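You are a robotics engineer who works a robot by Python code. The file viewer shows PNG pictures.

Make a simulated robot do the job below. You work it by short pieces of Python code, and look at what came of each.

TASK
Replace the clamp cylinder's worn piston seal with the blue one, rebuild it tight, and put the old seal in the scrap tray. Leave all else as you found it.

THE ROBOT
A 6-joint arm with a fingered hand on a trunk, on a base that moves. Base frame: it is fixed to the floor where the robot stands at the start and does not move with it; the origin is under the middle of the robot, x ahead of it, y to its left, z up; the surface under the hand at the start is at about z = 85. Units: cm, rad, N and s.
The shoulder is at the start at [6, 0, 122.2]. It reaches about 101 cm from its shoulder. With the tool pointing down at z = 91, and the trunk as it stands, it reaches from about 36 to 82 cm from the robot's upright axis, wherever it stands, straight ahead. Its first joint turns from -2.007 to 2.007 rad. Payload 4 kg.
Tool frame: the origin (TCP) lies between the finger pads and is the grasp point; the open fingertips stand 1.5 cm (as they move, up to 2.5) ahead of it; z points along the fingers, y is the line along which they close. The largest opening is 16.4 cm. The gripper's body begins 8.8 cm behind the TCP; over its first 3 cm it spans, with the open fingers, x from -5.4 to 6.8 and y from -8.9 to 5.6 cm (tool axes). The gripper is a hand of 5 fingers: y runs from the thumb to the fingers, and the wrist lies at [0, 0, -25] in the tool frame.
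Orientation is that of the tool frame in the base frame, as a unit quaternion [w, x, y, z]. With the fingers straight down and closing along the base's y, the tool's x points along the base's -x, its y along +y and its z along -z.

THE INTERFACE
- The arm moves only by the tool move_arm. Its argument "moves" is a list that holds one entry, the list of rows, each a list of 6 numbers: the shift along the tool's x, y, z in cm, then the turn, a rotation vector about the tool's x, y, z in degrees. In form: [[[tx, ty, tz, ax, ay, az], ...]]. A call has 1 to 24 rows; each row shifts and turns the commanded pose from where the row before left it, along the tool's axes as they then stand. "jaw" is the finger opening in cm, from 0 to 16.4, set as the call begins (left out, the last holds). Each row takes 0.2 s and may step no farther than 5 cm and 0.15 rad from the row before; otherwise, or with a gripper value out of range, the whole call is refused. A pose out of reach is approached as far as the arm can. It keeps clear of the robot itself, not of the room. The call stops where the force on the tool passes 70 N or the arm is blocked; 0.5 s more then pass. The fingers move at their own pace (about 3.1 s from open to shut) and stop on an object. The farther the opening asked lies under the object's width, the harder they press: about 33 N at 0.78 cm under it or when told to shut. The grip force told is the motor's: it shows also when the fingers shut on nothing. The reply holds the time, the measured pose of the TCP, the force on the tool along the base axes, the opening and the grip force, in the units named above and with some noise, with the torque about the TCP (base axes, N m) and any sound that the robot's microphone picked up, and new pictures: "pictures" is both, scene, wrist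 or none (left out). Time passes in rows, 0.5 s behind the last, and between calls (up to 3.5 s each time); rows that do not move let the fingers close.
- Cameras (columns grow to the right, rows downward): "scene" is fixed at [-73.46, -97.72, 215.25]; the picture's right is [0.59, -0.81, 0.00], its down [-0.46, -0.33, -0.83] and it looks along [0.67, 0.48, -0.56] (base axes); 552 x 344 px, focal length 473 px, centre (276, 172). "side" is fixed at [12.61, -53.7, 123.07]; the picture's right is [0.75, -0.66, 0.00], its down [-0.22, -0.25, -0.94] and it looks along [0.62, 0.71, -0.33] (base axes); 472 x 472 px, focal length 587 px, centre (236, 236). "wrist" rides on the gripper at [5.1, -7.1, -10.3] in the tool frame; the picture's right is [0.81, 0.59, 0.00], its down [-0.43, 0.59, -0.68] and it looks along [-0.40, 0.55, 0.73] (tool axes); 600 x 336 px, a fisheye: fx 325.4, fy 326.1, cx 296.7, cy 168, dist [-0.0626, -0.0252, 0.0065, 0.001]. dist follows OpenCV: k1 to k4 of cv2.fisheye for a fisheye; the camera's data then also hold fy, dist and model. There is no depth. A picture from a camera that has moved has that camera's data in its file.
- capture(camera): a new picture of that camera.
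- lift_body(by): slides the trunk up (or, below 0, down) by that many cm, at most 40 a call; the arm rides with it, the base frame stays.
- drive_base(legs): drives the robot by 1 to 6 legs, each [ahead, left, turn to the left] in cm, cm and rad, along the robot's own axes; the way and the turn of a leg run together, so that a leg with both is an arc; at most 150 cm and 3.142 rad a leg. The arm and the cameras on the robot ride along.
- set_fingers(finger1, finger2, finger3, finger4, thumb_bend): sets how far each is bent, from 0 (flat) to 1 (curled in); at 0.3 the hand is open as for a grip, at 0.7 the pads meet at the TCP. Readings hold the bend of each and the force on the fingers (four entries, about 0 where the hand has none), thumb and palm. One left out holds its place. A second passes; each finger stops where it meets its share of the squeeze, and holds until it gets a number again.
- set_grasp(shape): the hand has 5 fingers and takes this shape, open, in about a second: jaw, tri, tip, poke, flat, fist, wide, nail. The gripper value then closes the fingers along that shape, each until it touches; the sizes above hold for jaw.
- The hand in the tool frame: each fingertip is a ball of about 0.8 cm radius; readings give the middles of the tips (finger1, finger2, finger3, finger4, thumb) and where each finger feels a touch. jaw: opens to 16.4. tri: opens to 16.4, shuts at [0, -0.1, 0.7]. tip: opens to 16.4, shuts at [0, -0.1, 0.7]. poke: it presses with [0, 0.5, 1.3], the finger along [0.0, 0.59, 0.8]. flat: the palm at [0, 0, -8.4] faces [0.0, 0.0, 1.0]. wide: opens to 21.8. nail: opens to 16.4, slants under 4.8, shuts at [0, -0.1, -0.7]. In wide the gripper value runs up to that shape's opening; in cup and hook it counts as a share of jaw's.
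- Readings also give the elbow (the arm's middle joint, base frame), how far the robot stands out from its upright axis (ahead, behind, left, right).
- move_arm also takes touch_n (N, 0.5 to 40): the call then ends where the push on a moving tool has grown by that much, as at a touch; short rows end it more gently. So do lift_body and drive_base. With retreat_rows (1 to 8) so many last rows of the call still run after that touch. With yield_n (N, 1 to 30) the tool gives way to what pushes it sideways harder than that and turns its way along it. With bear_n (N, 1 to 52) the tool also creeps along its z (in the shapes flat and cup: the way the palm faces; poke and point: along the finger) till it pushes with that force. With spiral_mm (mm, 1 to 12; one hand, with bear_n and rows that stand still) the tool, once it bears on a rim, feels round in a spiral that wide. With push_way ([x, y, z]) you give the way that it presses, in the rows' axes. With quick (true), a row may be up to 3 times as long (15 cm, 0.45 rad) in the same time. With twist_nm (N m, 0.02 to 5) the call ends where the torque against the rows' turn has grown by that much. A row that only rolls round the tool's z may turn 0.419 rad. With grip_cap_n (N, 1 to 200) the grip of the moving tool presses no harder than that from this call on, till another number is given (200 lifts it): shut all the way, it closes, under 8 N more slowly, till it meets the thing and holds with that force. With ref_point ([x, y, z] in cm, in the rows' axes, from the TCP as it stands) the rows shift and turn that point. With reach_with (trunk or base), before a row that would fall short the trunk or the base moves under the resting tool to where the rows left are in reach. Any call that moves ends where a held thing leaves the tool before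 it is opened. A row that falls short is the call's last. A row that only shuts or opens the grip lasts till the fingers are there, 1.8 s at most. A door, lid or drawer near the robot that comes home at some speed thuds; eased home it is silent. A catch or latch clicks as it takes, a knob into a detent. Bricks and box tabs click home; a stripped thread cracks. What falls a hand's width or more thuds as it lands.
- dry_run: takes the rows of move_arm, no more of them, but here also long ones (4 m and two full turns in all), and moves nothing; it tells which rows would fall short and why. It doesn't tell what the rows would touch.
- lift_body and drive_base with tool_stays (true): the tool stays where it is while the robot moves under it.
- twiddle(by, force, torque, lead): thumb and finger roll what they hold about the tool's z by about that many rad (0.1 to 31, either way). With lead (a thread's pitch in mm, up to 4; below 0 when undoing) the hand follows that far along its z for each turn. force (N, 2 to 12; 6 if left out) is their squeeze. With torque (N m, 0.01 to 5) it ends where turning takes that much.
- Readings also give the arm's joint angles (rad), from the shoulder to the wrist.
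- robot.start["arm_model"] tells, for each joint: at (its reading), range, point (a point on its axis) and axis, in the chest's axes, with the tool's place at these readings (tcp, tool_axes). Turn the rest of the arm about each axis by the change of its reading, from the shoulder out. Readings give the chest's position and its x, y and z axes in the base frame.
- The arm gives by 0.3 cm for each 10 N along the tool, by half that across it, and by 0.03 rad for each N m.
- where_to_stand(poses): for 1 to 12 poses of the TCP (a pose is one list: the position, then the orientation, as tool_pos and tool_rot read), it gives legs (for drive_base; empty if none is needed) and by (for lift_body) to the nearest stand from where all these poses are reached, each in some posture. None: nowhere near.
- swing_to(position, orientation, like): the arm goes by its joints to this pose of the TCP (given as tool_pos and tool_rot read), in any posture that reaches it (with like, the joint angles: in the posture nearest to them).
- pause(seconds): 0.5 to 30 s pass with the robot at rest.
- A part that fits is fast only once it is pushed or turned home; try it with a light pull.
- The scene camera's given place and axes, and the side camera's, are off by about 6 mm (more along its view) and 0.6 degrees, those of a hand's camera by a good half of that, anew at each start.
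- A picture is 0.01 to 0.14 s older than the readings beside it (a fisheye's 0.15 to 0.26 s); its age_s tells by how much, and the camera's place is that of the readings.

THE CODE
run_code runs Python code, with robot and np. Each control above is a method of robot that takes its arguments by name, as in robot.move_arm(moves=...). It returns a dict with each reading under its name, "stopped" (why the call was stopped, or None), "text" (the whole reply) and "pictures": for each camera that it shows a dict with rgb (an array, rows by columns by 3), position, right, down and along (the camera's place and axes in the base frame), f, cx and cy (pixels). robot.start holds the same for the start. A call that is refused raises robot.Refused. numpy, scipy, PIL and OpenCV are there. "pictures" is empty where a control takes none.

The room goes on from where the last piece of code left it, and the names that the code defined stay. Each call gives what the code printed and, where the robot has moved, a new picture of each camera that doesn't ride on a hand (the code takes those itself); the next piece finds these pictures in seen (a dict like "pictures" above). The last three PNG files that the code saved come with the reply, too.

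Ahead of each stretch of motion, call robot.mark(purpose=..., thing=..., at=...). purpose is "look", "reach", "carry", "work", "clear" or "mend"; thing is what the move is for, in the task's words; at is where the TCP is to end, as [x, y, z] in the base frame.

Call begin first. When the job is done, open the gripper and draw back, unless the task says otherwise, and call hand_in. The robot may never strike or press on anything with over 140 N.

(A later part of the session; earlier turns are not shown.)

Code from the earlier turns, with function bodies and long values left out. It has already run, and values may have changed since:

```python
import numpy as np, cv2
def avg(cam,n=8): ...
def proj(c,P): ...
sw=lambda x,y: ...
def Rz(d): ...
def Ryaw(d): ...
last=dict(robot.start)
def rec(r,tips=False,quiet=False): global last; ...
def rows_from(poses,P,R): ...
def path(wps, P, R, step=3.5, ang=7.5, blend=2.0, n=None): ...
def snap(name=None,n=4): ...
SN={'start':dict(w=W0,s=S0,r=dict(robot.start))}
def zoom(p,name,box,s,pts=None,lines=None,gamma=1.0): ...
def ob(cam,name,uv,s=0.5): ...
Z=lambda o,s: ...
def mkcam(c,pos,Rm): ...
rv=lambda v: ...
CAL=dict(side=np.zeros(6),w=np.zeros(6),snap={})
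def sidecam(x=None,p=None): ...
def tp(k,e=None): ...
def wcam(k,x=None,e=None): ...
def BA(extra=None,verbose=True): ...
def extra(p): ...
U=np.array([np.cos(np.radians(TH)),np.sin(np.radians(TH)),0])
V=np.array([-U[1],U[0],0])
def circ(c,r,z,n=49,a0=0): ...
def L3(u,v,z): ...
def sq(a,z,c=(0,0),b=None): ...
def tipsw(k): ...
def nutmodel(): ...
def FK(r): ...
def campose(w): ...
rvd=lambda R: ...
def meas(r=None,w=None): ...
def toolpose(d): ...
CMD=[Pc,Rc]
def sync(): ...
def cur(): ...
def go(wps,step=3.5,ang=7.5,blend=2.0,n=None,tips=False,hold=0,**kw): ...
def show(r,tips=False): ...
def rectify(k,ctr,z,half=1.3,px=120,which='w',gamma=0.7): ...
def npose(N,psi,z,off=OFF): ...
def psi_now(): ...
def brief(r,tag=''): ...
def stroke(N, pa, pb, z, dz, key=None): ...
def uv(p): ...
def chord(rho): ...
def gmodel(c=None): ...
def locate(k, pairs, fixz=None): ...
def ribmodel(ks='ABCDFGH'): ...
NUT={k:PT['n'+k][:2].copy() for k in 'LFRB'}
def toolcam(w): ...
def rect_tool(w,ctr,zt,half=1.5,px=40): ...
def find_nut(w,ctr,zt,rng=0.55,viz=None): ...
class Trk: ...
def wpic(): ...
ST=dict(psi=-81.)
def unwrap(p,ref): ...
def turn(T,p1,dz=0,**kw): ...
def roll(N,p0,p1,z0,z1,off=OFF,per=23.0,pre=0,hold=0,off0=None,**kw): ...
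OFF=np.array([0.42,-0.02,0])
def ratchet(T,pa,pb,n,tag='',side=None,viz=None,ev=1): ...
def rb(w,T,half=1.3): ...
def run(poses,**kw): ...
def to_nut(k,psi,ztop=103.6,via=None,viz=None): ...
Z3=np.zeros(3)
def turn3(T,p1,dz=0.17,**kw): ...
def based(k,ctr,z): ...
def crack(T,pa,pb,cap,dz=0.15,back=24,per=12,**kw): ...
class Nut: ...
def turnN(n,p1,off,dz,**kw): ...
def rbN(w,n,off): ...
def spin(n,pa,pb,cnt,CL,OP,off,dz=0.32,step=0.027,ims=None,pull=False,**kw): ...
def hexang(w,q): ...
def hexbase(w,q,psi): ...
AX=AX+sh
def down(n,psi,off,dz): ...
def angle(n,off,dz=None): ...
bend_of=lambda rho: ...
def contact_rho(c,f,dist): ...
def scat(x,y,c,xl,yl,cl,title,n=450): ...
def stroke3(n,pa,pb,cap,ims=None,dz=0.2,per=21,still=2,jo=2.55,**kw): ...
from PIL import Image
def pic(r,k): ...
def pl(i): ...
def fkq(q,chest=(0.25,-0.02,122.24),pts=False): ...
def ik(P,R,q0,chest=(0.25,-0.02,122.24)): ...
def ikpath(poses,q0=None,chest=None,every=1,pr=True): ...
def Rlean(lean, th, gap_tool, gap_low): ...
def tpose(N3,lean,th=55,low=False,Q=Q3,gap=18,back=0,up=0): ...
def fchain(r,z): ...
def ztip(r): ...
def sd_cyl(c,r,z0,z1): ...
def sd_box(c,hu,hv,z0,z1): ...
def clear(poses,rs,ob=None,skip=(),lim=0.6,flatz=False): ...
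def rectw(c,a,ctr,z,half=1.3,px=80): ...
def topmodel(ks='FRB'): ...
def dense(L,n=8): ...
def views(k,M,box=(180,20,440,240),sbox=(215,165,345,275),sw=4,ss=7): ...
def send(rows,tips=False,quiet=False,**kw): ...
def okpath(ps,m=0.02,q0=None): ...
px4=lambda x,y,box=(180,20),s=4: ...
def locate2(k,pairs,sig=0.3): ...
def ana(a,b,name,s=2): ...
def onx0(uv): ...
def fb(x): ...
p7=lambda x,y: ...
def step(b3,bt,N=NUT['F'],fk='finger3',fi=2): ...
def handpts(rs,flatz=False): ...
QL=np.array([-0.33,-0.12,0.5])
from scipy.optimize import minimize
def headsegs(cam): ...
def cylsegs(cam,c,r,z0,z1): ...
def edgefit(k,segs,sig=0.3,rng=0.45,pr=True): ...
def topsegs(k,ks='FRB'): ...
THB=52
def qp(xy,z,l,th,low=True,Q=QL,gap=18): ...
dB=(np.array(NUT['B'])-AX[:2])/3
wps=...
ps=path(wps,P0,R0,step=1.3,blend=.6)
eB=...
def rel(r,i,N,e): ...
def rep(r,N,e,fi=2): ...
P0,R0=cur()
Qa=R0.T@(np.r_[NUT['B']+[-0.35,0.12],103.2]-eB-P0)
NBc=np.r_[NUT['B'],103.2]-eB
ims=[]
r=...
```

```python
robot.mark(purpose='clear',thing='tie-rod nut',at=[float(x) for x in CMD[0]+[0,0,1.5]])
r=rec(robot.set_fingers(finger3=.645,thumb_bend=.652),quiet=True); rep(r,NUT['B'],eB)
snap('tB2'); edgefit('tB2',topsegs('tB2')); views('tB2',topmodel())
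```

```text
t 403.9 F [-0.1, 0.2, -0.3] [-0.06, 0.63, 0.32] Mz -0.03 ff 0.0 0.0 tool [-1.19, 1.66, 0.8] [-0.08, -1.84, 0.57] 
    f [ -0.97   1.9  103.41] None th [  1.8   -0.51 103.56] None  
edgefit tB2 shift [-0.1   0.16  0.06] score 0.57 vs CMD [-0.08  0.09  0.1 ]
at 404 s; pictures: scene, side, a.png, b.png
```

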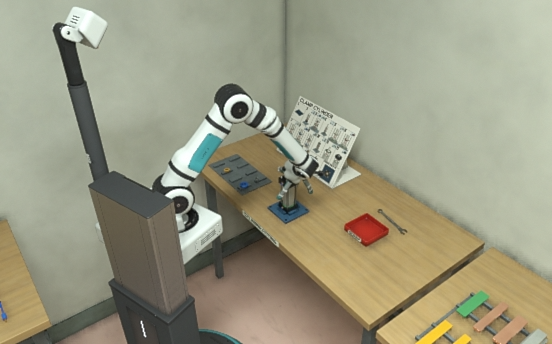

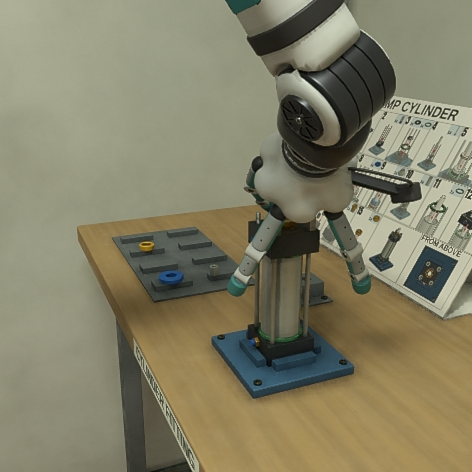

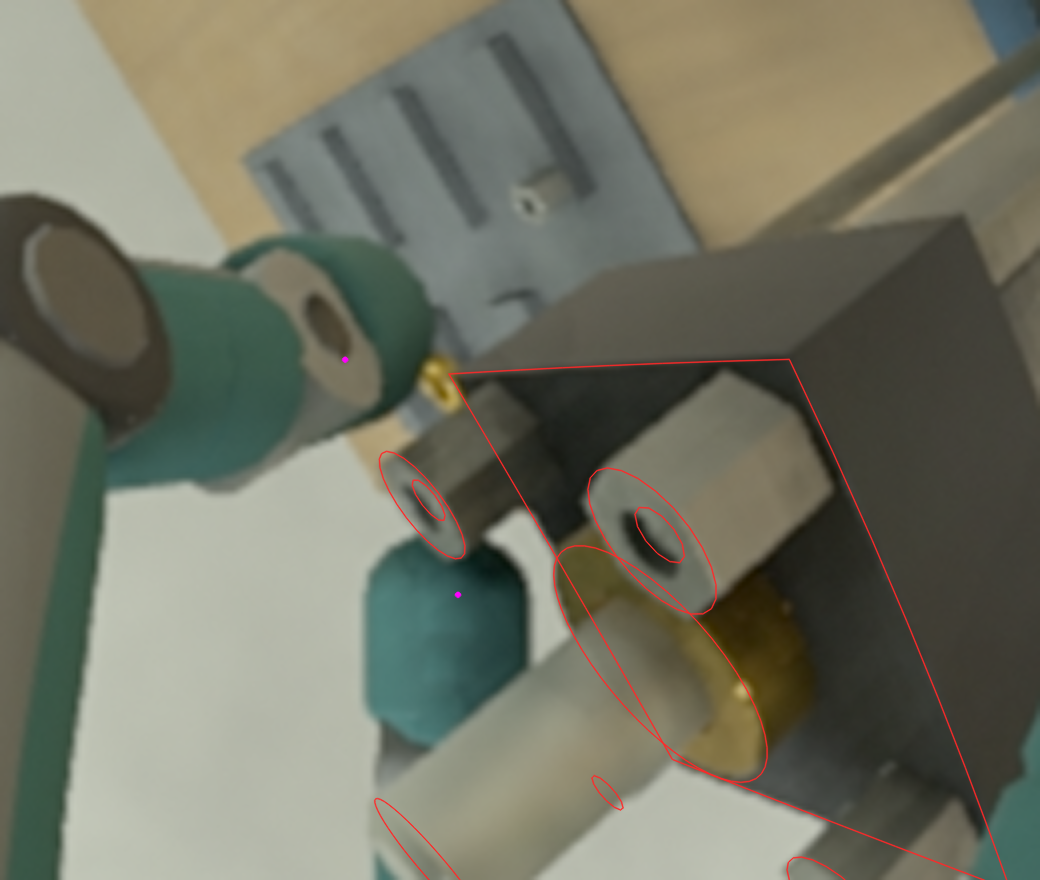

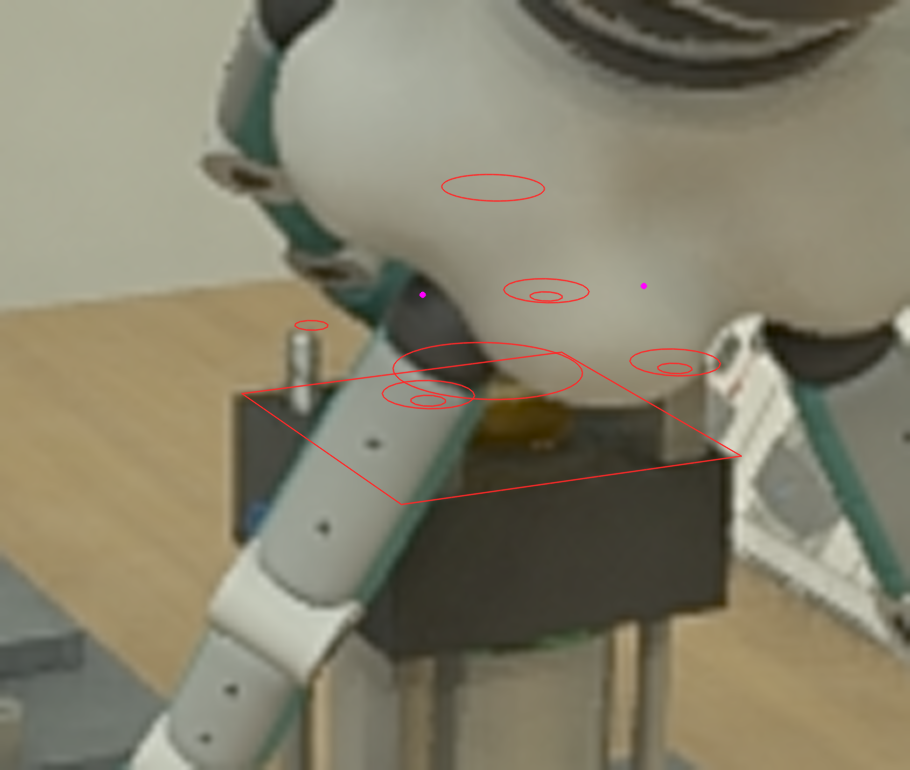

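```python
def hexfit(k,xy,top=103.6,viz=None):
    c=wcam(k); a=SN[k]['w']['f32']; g=cv2.GaussianBlur(np.sqrt(np.maximum(a,1)),(0,0),0.8)
    gx=cv2.Sobel(g,cv2.CV_32F,1,0)/8; gy=cv2.Sobel(g,cv2.CV_32F,0,1)/8
    ok=1-cv2.dilate(((a[...,1]-a[...,0])>18).astype(np.uint8),np.ones((5,5),np.uint8)).astype(np.float32)
    sm=lambda I,u:cv2.remap(I,(u[:,0]-.5).astype(np.float32)[None],(u[:,1]-.5).astype(np.float32)[None],cv2.INTER_LINEAR)[0]
    cd=np.array(c['position'])[:2]-xy; cd/=np.linalg.norm(cd); res=[]
    for an in range(0,60,2):
        t=np.radians(an+30+60*np.arange(7)); C=np.c_[xy[0]+.75*np.cos(t),xy[1]+.75*np.sin(t)]; S=[]
        for i in range(6):
            S.append((np.r_[C[i],top],np.r_[C[i+1],top]))
            if (C[i]-xy)@cd>-0.37: S.append((np.r_[C[i],top-1.3],np.r_[C[i],top-.1]))
            if ((C[i]+C[i+1])/2-xy)@cd>0.1: S.append((np.r_[C[i],top-1.4],np.r_[C[i+1],top-1.4]))
        Pp=np.vstack([p+np.outer(np.linspace(.1,.9,7),q-p) for p,q in S]); D=np.vstack([np.tile(q-p,(7,1)) for p,q in S])
        u0=proj(c,Pp); T=proj(c,Pp+.03*D)-u0; T/=np.linalg.norm(T,axis=1)[:,None]; Nn=np.c_[-T[:,1],T[:,0]]; w=sm(ok,u0); b=(-1,)
        for dx in np.arange(-2.5,2.6,.5):
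            for dy in np.arange(-2.5,2.6,.5):
                u=u0+[dx,dy]; e=(w*np.tanh(np.linalg.norm(sm(gx,u)*Nn[:,:1]+sm(gy,u)*Nn[:,1:],axis=1)/0.5)).sum()/w.sum()
                if e>b[0]: b=(e,an,dx,dy,S)
        res.append(b)
    b=max(res,key=lambda b:b[0])
    if viz is not None:
        u=proj(c,np.r_[xy,top-.7])[0].astype(int); viz.append(zoom(SN[k]['w'],None,(max(u[0]-35,0),max(u[1]-35,0),max(u[0]-35,0)+70,max(u[1]-35,0)+70),4,lines=[proj(c,np.array(s))+b[2:4] for s in b[4]],gamma=.7))
    return b[1],round(float(b[0]),2),round(float(b[0]-np.median([r[0] for r in res])),2)
vz=[]
for k,n in(('tB0','F'),('tB0','R'),('tB2','B'),('tB2','R')): print(k,n,hexfit(k,np.array(NUT[n]),viz=vz))
edgefit('tF0',topsegs('tF0'),pr=False); print('tF0 B',hexfit('tF0',np.array(NUT['B']),viz=vz)); print('tF8 F',hexfit('tF8',np.array(NUT['F']),viz=vz))
Image.fromarray(np.vstack([np.hstack(vz[:3]),np.hstack(vz[3:])])).save('c.png')
```

```text
tB0 F (18, 0.9, 0.14)
tB0 R (8, 0.91, 0.13)
tB2 B (56, 0.9, 0.13)
tB2 R (12, 0.87, 0.07)
tF0 B (54, 0.89, 0.05)
tF8 F (48, 0.77, 0.03)
at 404 s; pictures: c.png
```

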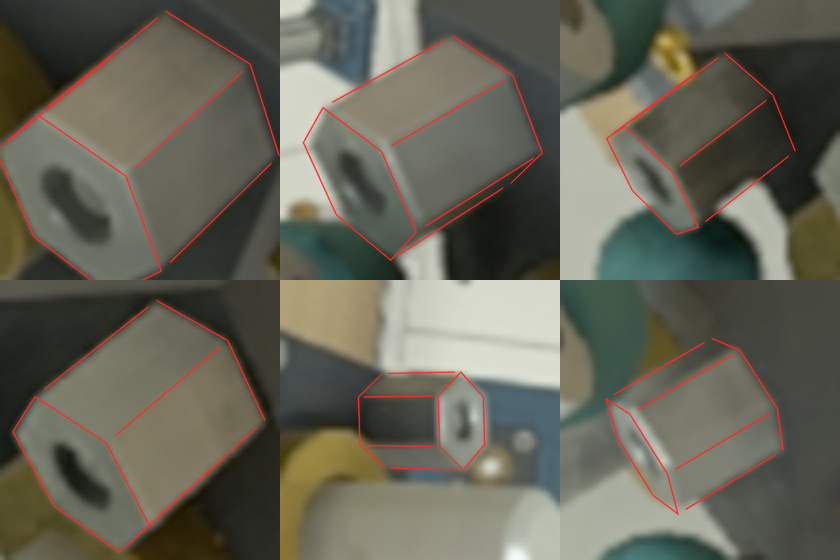

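```python
OFF3=np.array([-0.42,-0.02,0]); print(OFF,Z3)
nR=Nut('R'); psR=-90
P0,R0=cur(); Pe,Re=npose(nR.xy,psR,105.6,OFF3)
wps=[(P0+[0,0,1.5],None),qp(NUT['B'],107.9,-128,42),(np.r_[(NUT['B']+NUT['R'])/2+[1,0],109.3],Rlean(-128,15,18,True)@rv([0,0,-35])),(np.r_[Pe[:2]+[.3,-.6],109],Ryaw(-185)),(np.r_[Pe[:2],108.6],Ryaw(-115)),(Pe,Re)]
ps=path(wps,P0,R0,step=1.5,ang=8.2,blend=.6); print(len(ps))
c_=clear(ps[1:],[10.9,11.5,2.0,11.5,1.8]); ok_=okpath(ps)
```

```text
[ 0.42 -0.02  0.  ] [0. 0. 0.]
30
{'rod': (0.24, 'T.3', 26)}
joint margin [1.44 0.73 0.61 1.62 0.4  0.6 ] max step 0.14 end [ 0.22  0.49  1.72 -0.    0.93 -0.22]
at 404 s; pictures: none, as the robot has not moved
```

```python
wps[4]=(np.r_[Pe[:2]+[.2,-.4],108.6],Ryaw(-105))
ps=path(wps,P0,R0,step=1.5,ang=8.4,blend=.6)
if clear(ps[1:],[10.9,11.5,2.0,11.5,1.8])>0.3 and okpath(ps):
    robot.mark(purpose='reach',thing='tie-rod nut',at=[float(x) for x in npose(nR.xy,psR,103.9,OFF3)[0]])
    r=run(ps,grip_cap_n=22); ST['psi']=float(psR)
    vz=[]; print(nR.look(OFF3,0.8,vz),nR.d,nR.zb)
    r=go([npose(nR.at(psR),psR,nR.top+0.3-nR.zb,OFF3)],step=0.8,hold=1); print(r.get('touch'))
    q,a,w=angle(nR,OFF3); print(q,a,nR.d,nR.zb)
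    Image.fromarray(np.hstack([rbN(w,nR,OFF3)])).save('c.png'); snap('R0'); edgefit('R0',topsegs('R0')); views('R0',topmodel())
```

```text
{}
joint margin [1.44 0.73 0.61 1.62 0.4  0.6 ] max step 0.14 end [ 0.22  0.49  1.72 -0.    0.93 -0.22]
t 409.1 P [ 60.01 -12.61 108.82] rv [   0.15    0.15 -133.08] F [-0.2, 0.3, 0.7] M [0.01, 0.0, -0.03] w 9.68 g 0.0 ff [0.0, 0.0, 0.1, 0.0, 0.0, 0.0] STOP: None
t 410.7 P [ 59.64 -12.03 105.64] rv [  0.13  -0.38 -89.84] F [-0.1, -0.4, -0.5] M [0.02, 0.02, 0.0] w 9.68 g 0.1 ff [0.0, 0.0, 0.0, 0.1, 0.0, 0.0] STOP: None
None {-90: array([0., 0.])} 0.020024313237405524
t 411.7 P [ 59.78 -12.01 103.86] rv [ -0.13  -0.38 -90.16] F [0.2, 0.6, -0.4] M [-0.01, 0.03, -0.04] w 9.68 g 0.1 ff [0.0, 0.0, 0.0, 0.0, 0.0, 0.0] STOP: None
None
[-0.29 -0.35] 10.2 {-90: array([-0.2 ,  0.08])} 0.020470855611248454
edgefit R0 shift [-0.05 -0.03  0.2 ] score 0.58 vs CMD [0.11 0.08 0.23]
at 412 s; pictures: scene, side, c.png, a.png, b.png
```

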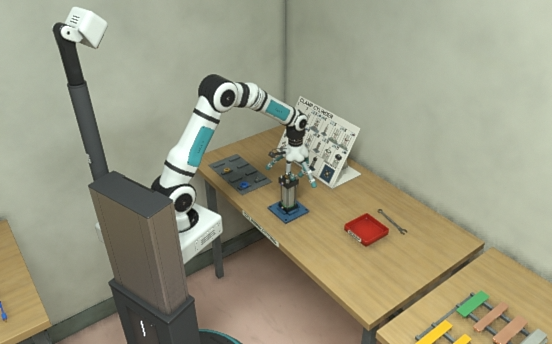

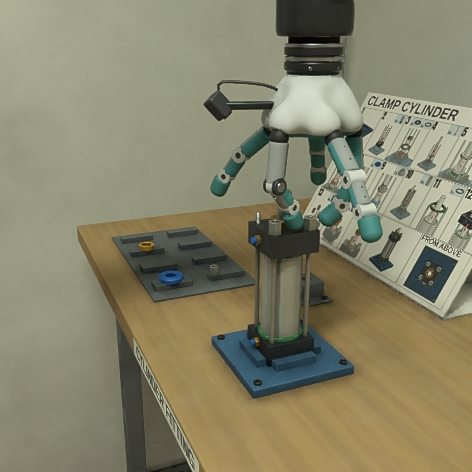

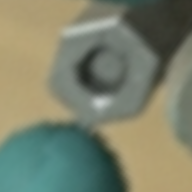

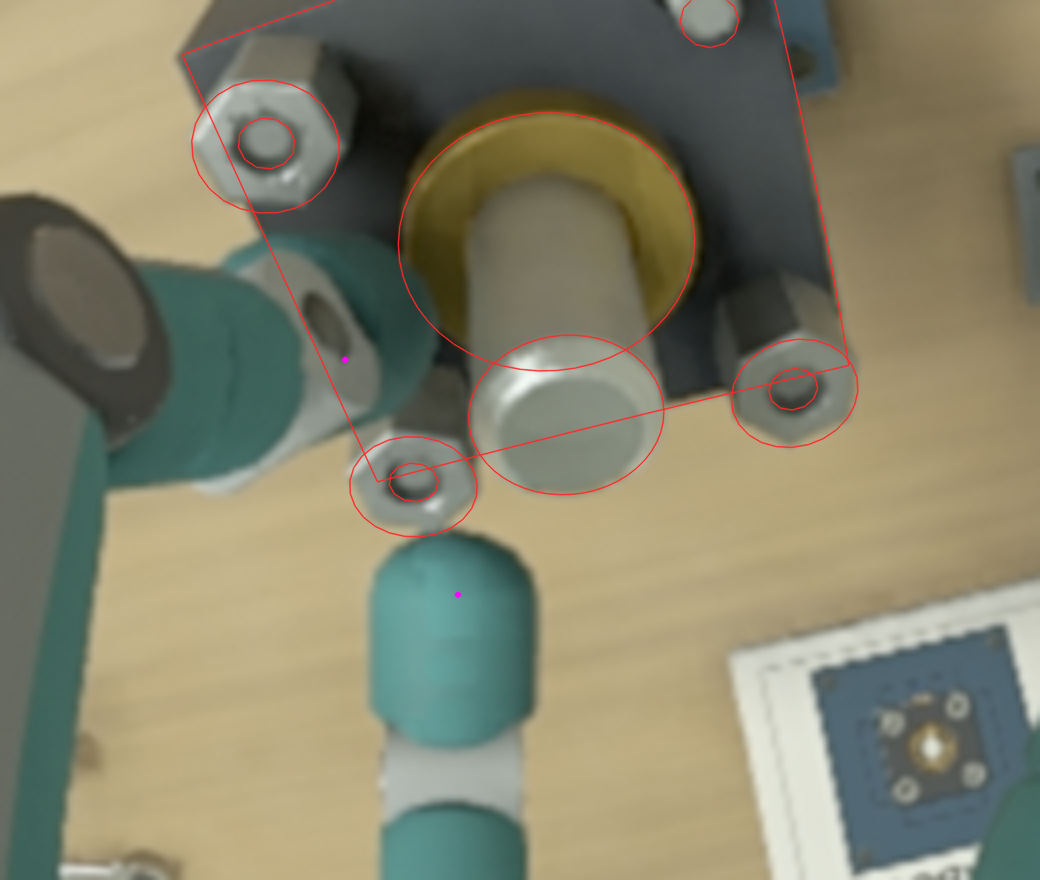

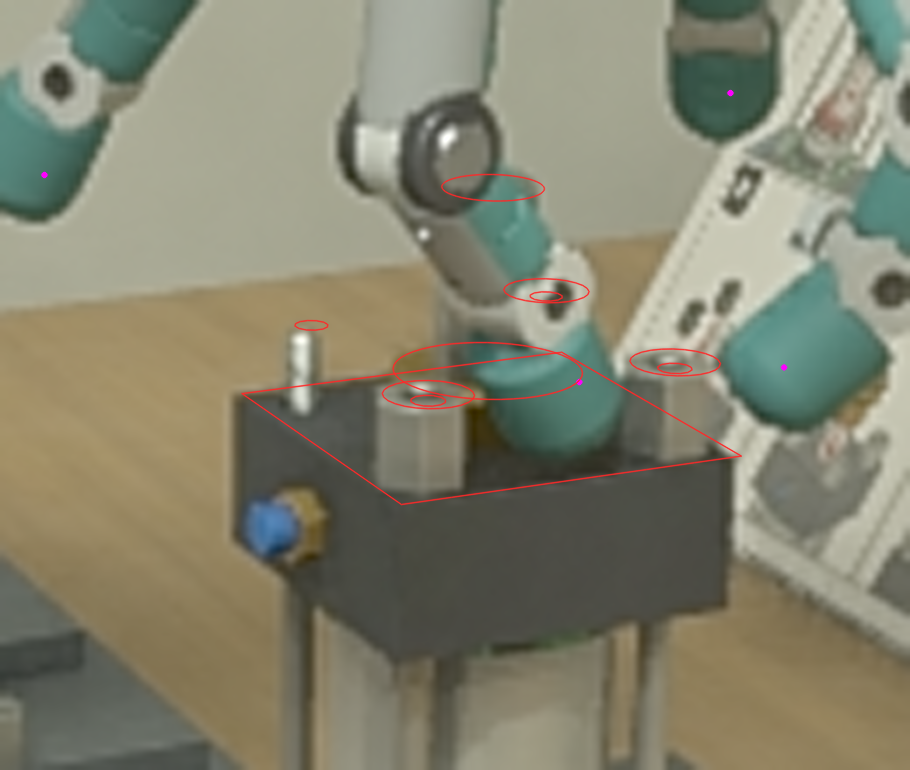

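```python
eR=tp('R0')[0]-CMD[0]; OFF3=np.array([-0.38,-0.12,0])
Pn,Rn=npose(NUT['R']-eR[:2],-86,CMD[0][2]-0.1,OFF3); P0,R0=cur()
rows=rows_from([(Pn,Rn)],P0,R0)+[[0,0,0.1,0,0,0]]*7
r=send(rows,touch_n=2.0,tips=True); ST['psi']=-86.
snap('R1'); edgefit('R1',topsegs('R1')); print(tp('R1')[0],tipsw('R1')[[2,4]]); views('R1',topmodel())
```

```text
t 413.8 P [ 59.5  -12.36 103.64] rv [ -0.13   0.   -86.19] F [-4.6, -1.2, 16.0] M [-0.03, 0.48, 0.05] w 9.68 g 0.4 ff [0.1, 0.1, 0.1, 0.1, 1.1, 0.0] STOP: None
   tips [[10.89, -3.48, -0.84], [6.83, 9.3, -0.94], [-1.19, 1.66, 0.8], [-11.12, -3.57, -0.97], [-0.08, -1.84, 0.57]] bend [0.09, 0.09, 0.64, 0.03, 0.65] j [0.227, 0.522, 0.0, 1.723, -0.002, 0.899, -0.291]
   extra {'touch': [None, None, None, None, [0.14, -2.01, 1.5]]}
edgefit R1 shift [-0.05 -0.08  0.09] score 0.57 vs CMD [-0.07 -0.16  0.63]
[ 59.49 -12.37 103.71] [[ 61.22 -13.45 102.9 ]
 [ 57.66 -12.58 103.14]]
at 414 s; pictures: scene, side, a.png, b.png
```

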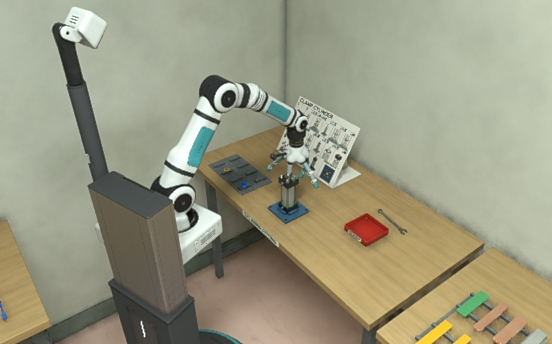

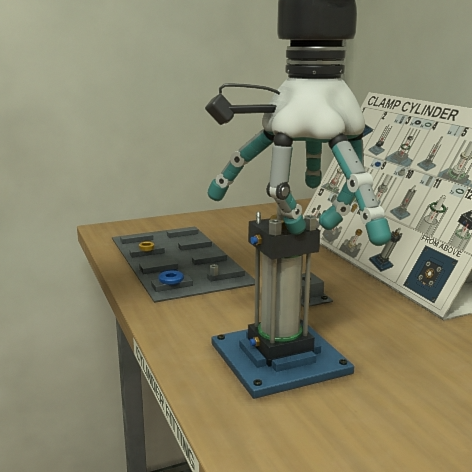

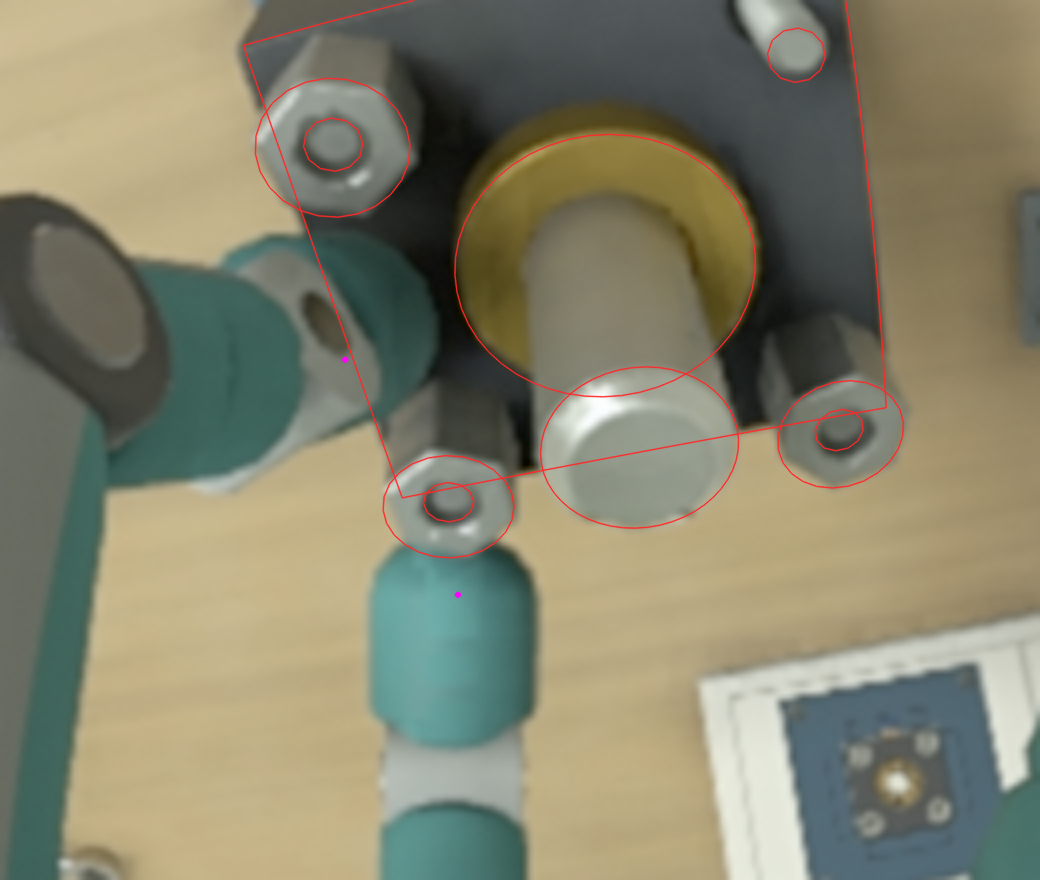

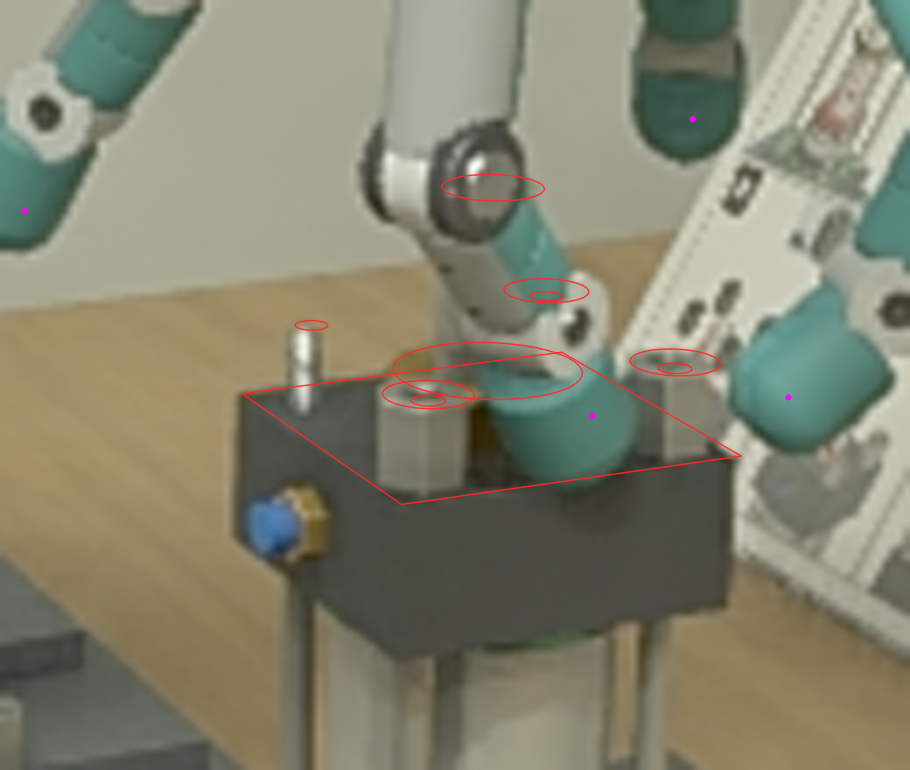

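```python
CL3=dict(finger3=.76,thumb_bend=.682); OP3=dict(finger3=.652,thumb_bend=.66)
eR=np.array([0.08,0.0,0.17]); ZG=103.68
def tn(xy,p1,z,off,per=23.9,**kw):
    kw.setdefault('quiet',True); r=roll(xy,ST['psi'],p1,0,z,off=off,per=per,**kw); ST['psi']=float(p1) if not r['stopped'] else unwrap(psi_now(),p1); return r
robot.mark(purpose='work',thing='tie-rod nut',at=[float(x) for x in npose(NUT['R'],-45,ZG,OFF3)[0]])
r=go([npose(NUT['R']-eR[:2],-86,ZG,OFF3)],n=1,quiet=True); print(r['force'])
r=rec(robot.set_fingers(**CL3),quiet=True); rep(r,NUT['R'],eR)
snap('R2',2); edgefit('R2',topsegs('R2')); vz=[]; print(hexfit('R2',np.array(NUT['R']),viz=vz))
if np.hypot(*r['force'][:2])<3.5 and not r['stopped']:
    r=tn(NUT['R']-eR[:2],-46,ZG,OFF3,per=20,hold=1); rep(r,NUT['R'],eR)
    snap('R3',2); edgefit('R3',topsegs('R3')); print(hexfit('R3',np.array(NUT['R']),viz=vz))
Image.fromarray(np.hstack(vz)).save('c.png')
```

```text
[-0.5, -0.8, 2.7]
t 415.6 F [2.9, -1.4, 0.2] [1.01, -0.45, 2.27] Mz -0.01 ff 5.1 2.3 tool [-0.26, 0.6, 0.25] [0.01, -1.32, 0.71] 
    f [  0.71   0.17 103.6 ] [  0.36  -0.09 102.9 ] th [ -1.22   0.31 103.14] [ -0.91   0.3  103.19]  
edgefit R2 shift [ 0.15 -0.18 -0.01] score 0.56 vs CMD [ 0.4  -0.16  0.12]
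(4, 0.77, 0.09)
t 417.2 F [4.3, -1.3, 0.8]  Mz -0.05 ff 6.8 3.7 tool [-0.65, 0.49, 0.33] [0.01, -1.09, 0.68] 
    f [  0.63   0.23 103.52] [  0.45  -0.04 103.23] th [ -0.97  -0.39 103.17] [ -0.73  -0.31 103.18]  
edgefit R3 shift [0.12 0.02 0.04] score 0.62 vs CMD [0.36 0.14 0.15]
(18, 0.79, 0.06)
at 418 s; pictures: scene, side, c.png
```

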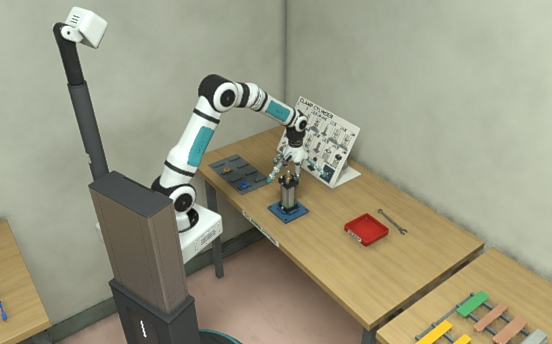

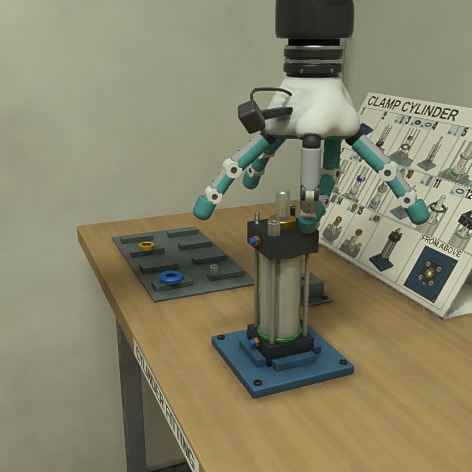

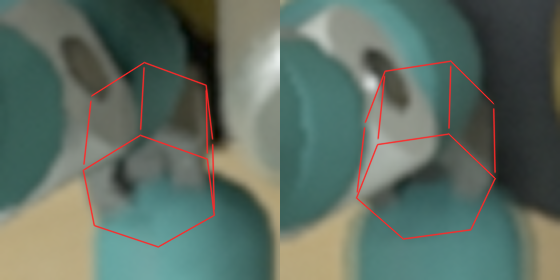

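```python
snap('R4',8); edgefit('R4',topsegs('R4','FB'))
zoom(SN['R4']['w'],'a.png',(235,70,365,200),8,gamma=.7,pts=proj(wcam('R4'),tipsw('R4')[[2,4]]),lines=[proj(wcam('R4'),circ(NUT['R'],.7,103.6))])
zoom(SN['R4']['s'],'b.png',(275,185,345,255),14,gamma=.7)
zoom(SN['R2']['s'],'c.png',(275,185,345,255),14,gamma=.7)
print(last['text'])
```

```text
edgefit R4 shift [0.26 0.09 0.02] score 0.62 vs CMD [0.5  0.23 0.1 ]
time_s: 417.2
tool_pos: [59.44, -12.12, 103.76]
tool_rot: [0.002, 0.39, 0.921, 0.002]
force: [4.3, -1.3, 0.8]
moment: [-0.01, -0.02, -0.05]
grip_width: 9.82
grasp_force: 4.8
shape: fingers
bend: [0.09, 0.09, 0.71, 0.03, 0.69]
finger forces: [0.0, 0.1, 6.8, 0.0, 3.7, 0.0]
fingertips: [[10.89, -3.48, -0.84], [6.83, 9.3, -0.94], [-0.65, 0.49, 0.33], [-11.12, -3.57, -0.97], [0.01, -1.09, 0.68]]
touch: [-, -, [-0.72, 0.18, 0.62], -, [-0.09, -0.86, 0.67]]
joint angles: [0.227, 0.506, 0.0, 1.74, 0.005, 0.888, -0.998]
elbow: [25.93, -4.7, 151.07]
joints allow a turn about the tool's z of: [4.014, -1.92]
trunk travel left (down, up): [-75.0, 24.0]
robot x, y, heading: [0.28, -0.11, 0.001]
stands out: [65.8, 30.8, 30.8, 30.8]
chest position: [0.23, 0.07, 122.12]
chest axes: [[1.0, 0.0001, -0.0018], [-0.0001, 1.0, -0.0005], [0.0018, 0.0005, 1.0]]
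at 418 s; pictures: a.png, b.png, c.png
```

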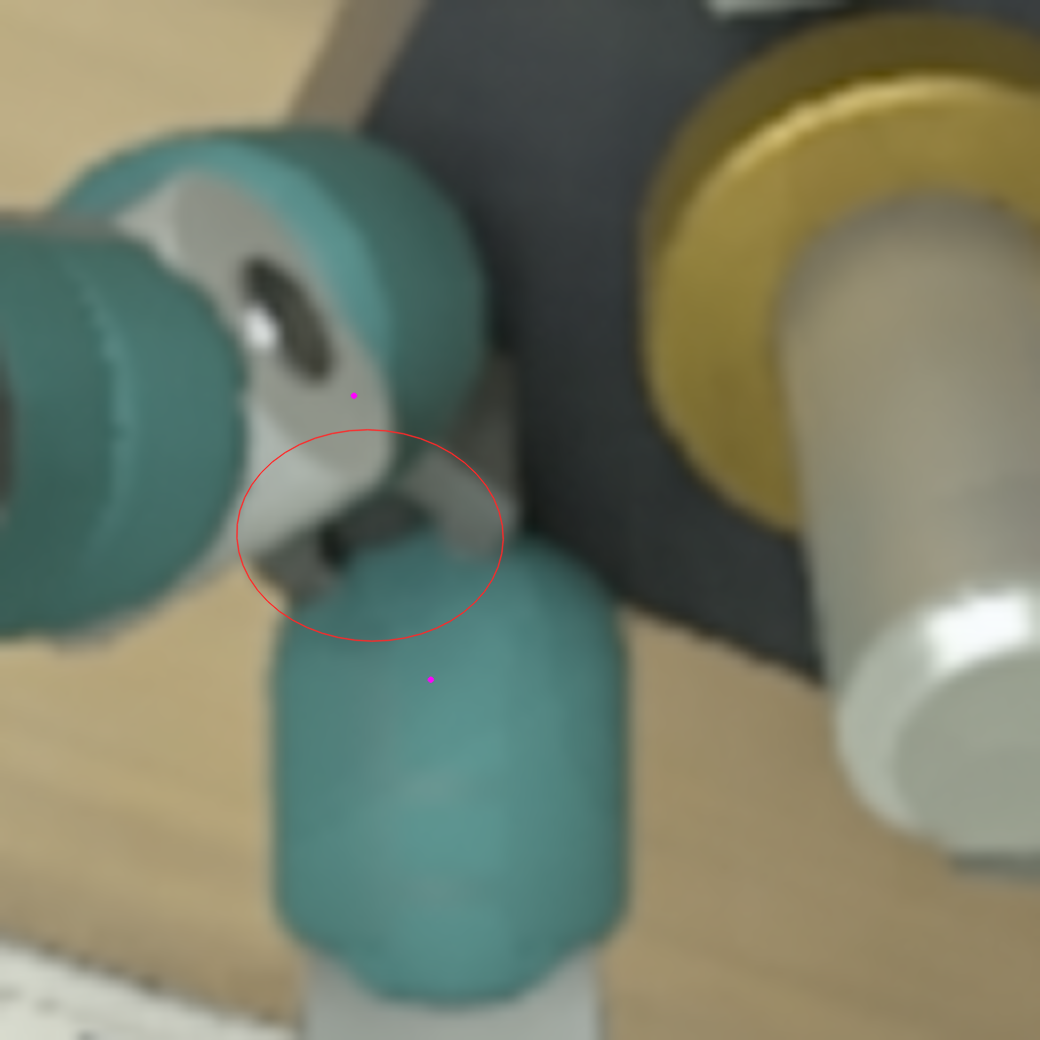

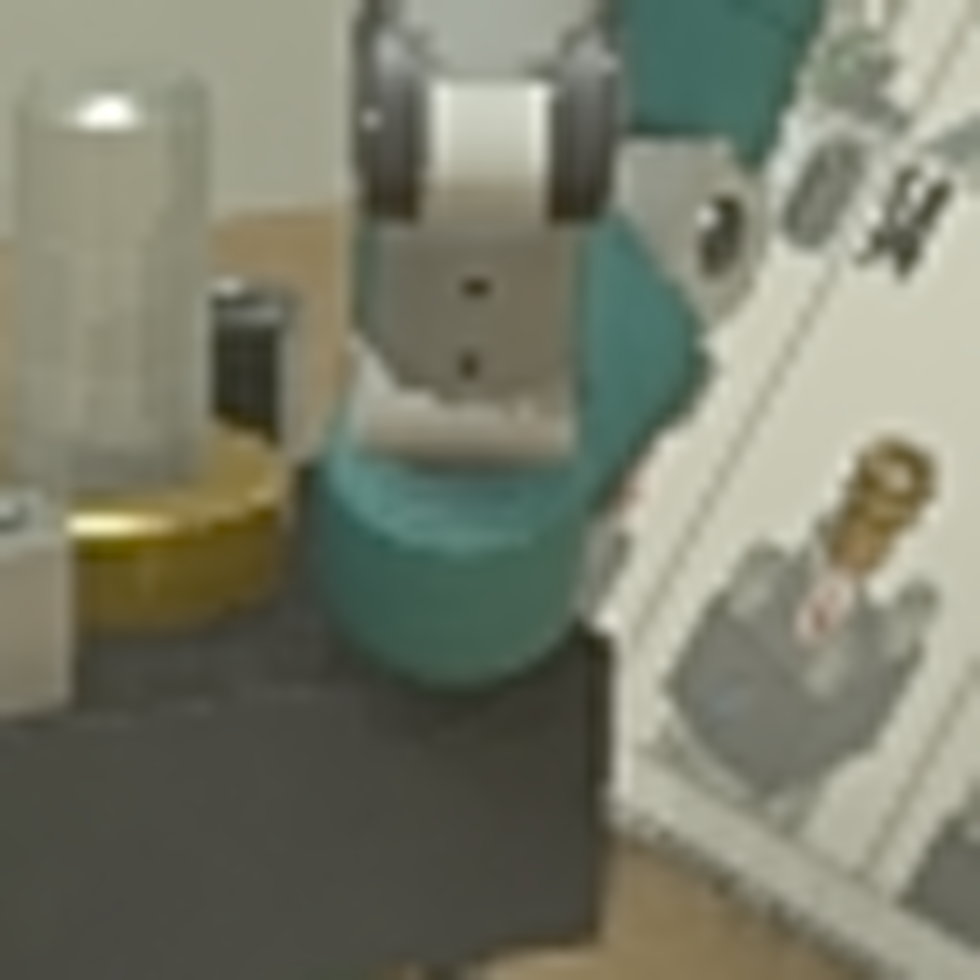

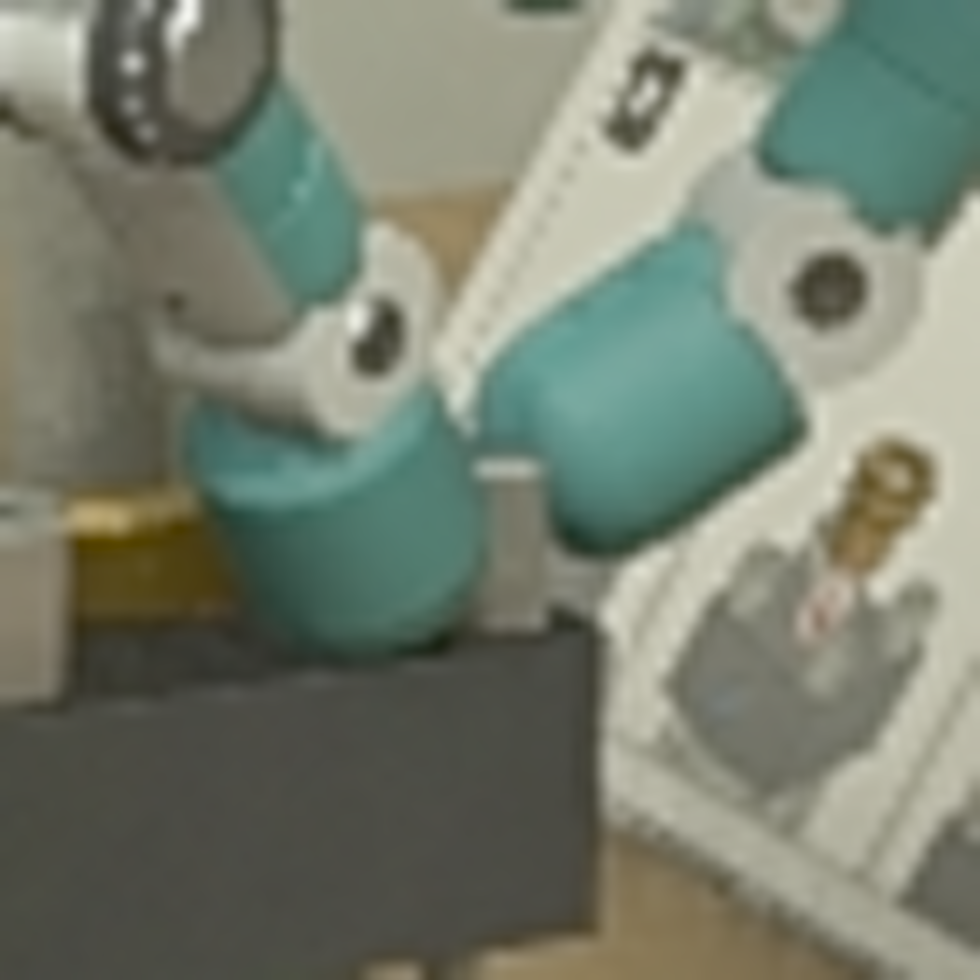

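```python
r=rec(robot.set_fingers(finger3=.64,thumb_bend=.65),quiet=True); print(r['force'])
O3=np.array([-0.05,0,0])
def align(k,ks,n=2,pr=True):
    snap(k,n); return edgefit(k,topsegs(k,ks),pr=pr)
r=tn(NUT['R']-eR[:2],-100,ZG+0.15,O3,per=14,jaw=2.4,grip_cap_n=22)
while last['grip_width']>2.7 or abs(np.hypot(*last['fingertips'][1][:2])-2.0)>0.3: r=send([[0]*6]*2,jaw=2.4,quiet=True)
show(r,True); e=align('R5','FRB'); vz=[]; print(hexfit('R5',np.array(NUT['R']),viz=vz)); views('R5',topmodel())
```

```text
[-1.1, 0.2, -0.4]
t 422.4 P [ 59.51 -12.45 103.86] rv [  -0.26   -0.26 -100.14] F [0.6, 0.1, 0.9] M [0.01, 0.02, 0.01] w 2.29 g 0.0 ff [0.0, 0.1, 0.0, 0.0, 0.1, 0.1] STOP: None
   tips [[11.07, -3.62, -0.89], [1.21, 1.74, 0.68], [-1.19, 1.59, 0.56], [-11.28, -3.63, -1.12], [-0.03, -1.87, 0.71]] bend [0.0, 0.64, 0.64, 0.0, 0.65] j [0.229, 0.51, 0.0, 1.73, -0.007, 0.897, -0.051]
   extra {'mean force': [0.15, -0.03, 0.23]}
edgefit R5 shift [ 0.09 -0.07 -0.07] score 0.57 vs CMD [ 0.14 -0.03  0.04]
(18, 0.74, 0.04)
at 422 s; pictures: scene, side, a.png, b.png
```

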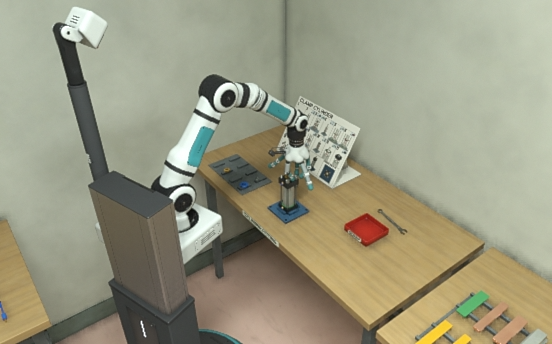

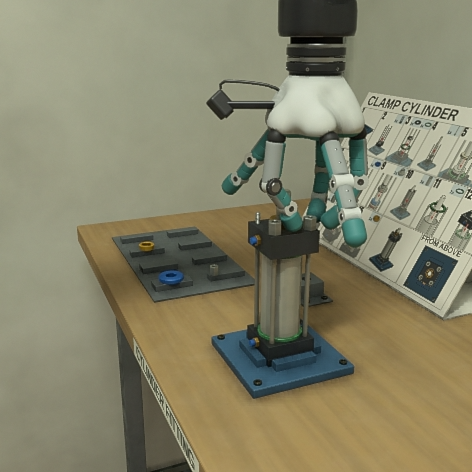

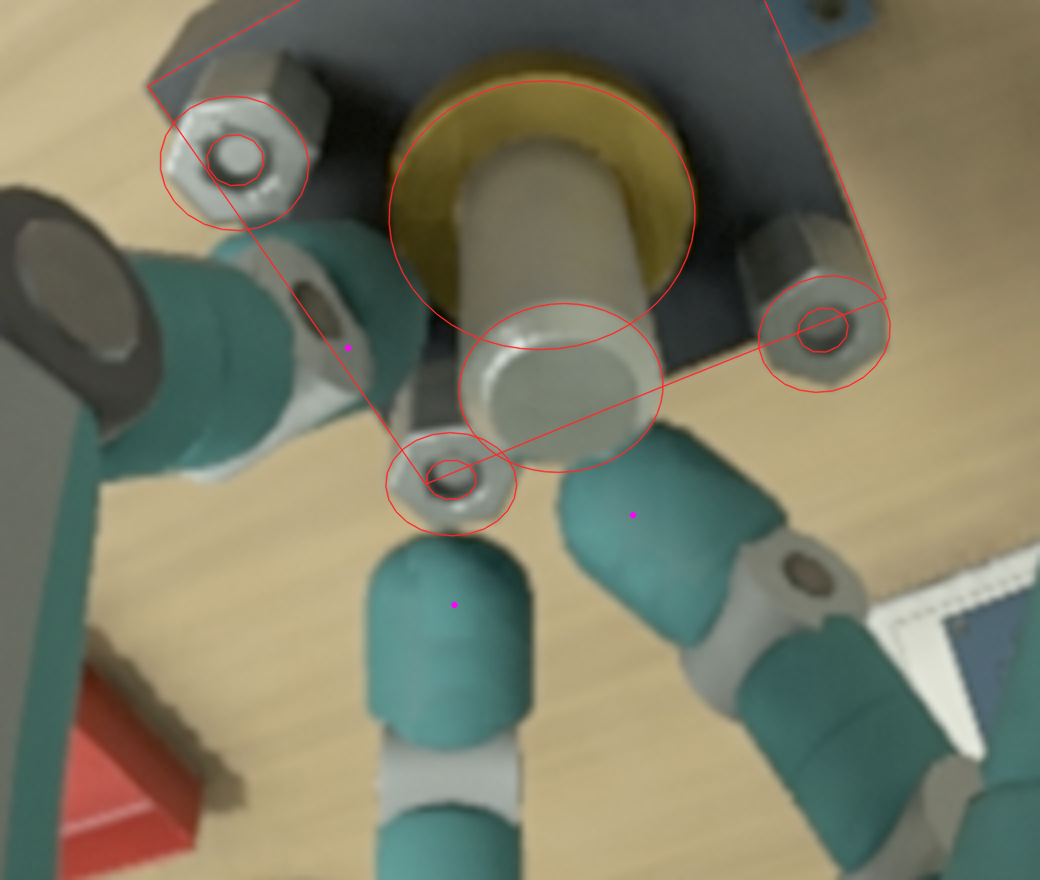

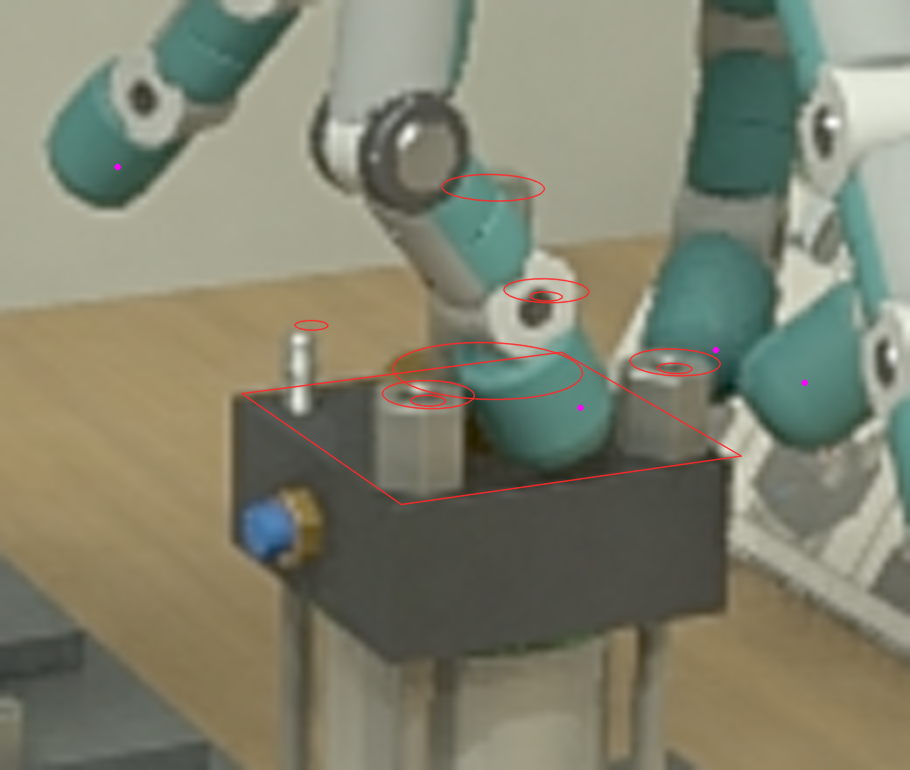

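```python
def hexa(xy,e,top=103.6,w=None):
    w=w or avg('wrist',2); P,R=cur(); q=R.T@(np.r_[xy,top]-P-e); q,a,sc,ho=find_nut(w,q,q[2],rng=0.3); a2,c=hexbase(w,q,ST['psi']); return round(float((180-a+ST['psi'])%60)),round(float(a2)),round(float(c),2),q[:2].round(2)
def rep3(r):
    T=np.array(r['fingertips']); lag=[int(np.degrees(np.arctan2(T[i,1],T[i,0]))-a) for i,a in((1,54),(2,126))]
    print('t',r['time_s'],'w',r['grip_width'],'F',r['force'],'Mz',r['moment'][2],'ff',[r['finger forces'][i] for i in(1,2,4)],'lag',lag,'rho',np.hypot(T[[1,2,4],0],T[[1,2,4],1]).round(2),'z',T[[1,2,4],2],r['stopped'] or '',{k:v for k,v in r.items() if 'sound' in k or 'hear' in k} or '')
eR=np.array([0.12,-0.02,0.08]); print(hexa(NUT['R'],eR))
P0,R0=cur(); r=send(rows_from([npose(NUT['R']-eR[:2],-102,103.68,O3)],P0,R0)+[[0]*6]*3,jaw=0,grip_cap_n=22,quiet=True); ST['psi']=-102.; rep3(r); print(r.get('touch'))
snap('R6',2); zoom(SN['R6']['s'],'b.png',(275,185,345,255),12,gamma=.7)
r=tn(NUT['R']-eR[:2],-55,103.68,O3,per=23.9); rep3(r); print(r.get('touch'))
snap('R7',2); zoom(SN['R7']['s'],'c.png',(275,185,345,255),12,gamma=.7)
zoom(SN['R7']['w'],'a.png',(235,70,365,200),7,gamma=.7)
```

```text
(23, 23, 0.51, array([ 0.09, -0.12]))
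t 423.7 w 0.35 F [-0.1, 2.1, 2.2] Mz 0.0 ff [7.0, 9.4, 14.0] lag [-7, -3] rho [0.74 1.07 0.66] z [0.65 0.63 0.62]  
[None, [0.35, 0.4, 0.63], [-0.65, 0.57, 0.97], None, [0.0, -0.63, 0.61]]
t 424.6 w 0.33 F [-0.6, 3.0, 1.3] Mz -0.16 ff [10.3, 19.4, 26.5] lag [-4, 35] rho [0.51 1.41 0.54] z [0.53 0.61 0.47]  
[None, [0.21, 0.25, 0.69], [-1.11, 0.53, 1.0], None, [-0.28, -0.59, 0.91]]
at 425 s; pictures: scene, side, b.png, c.png, a.png
```

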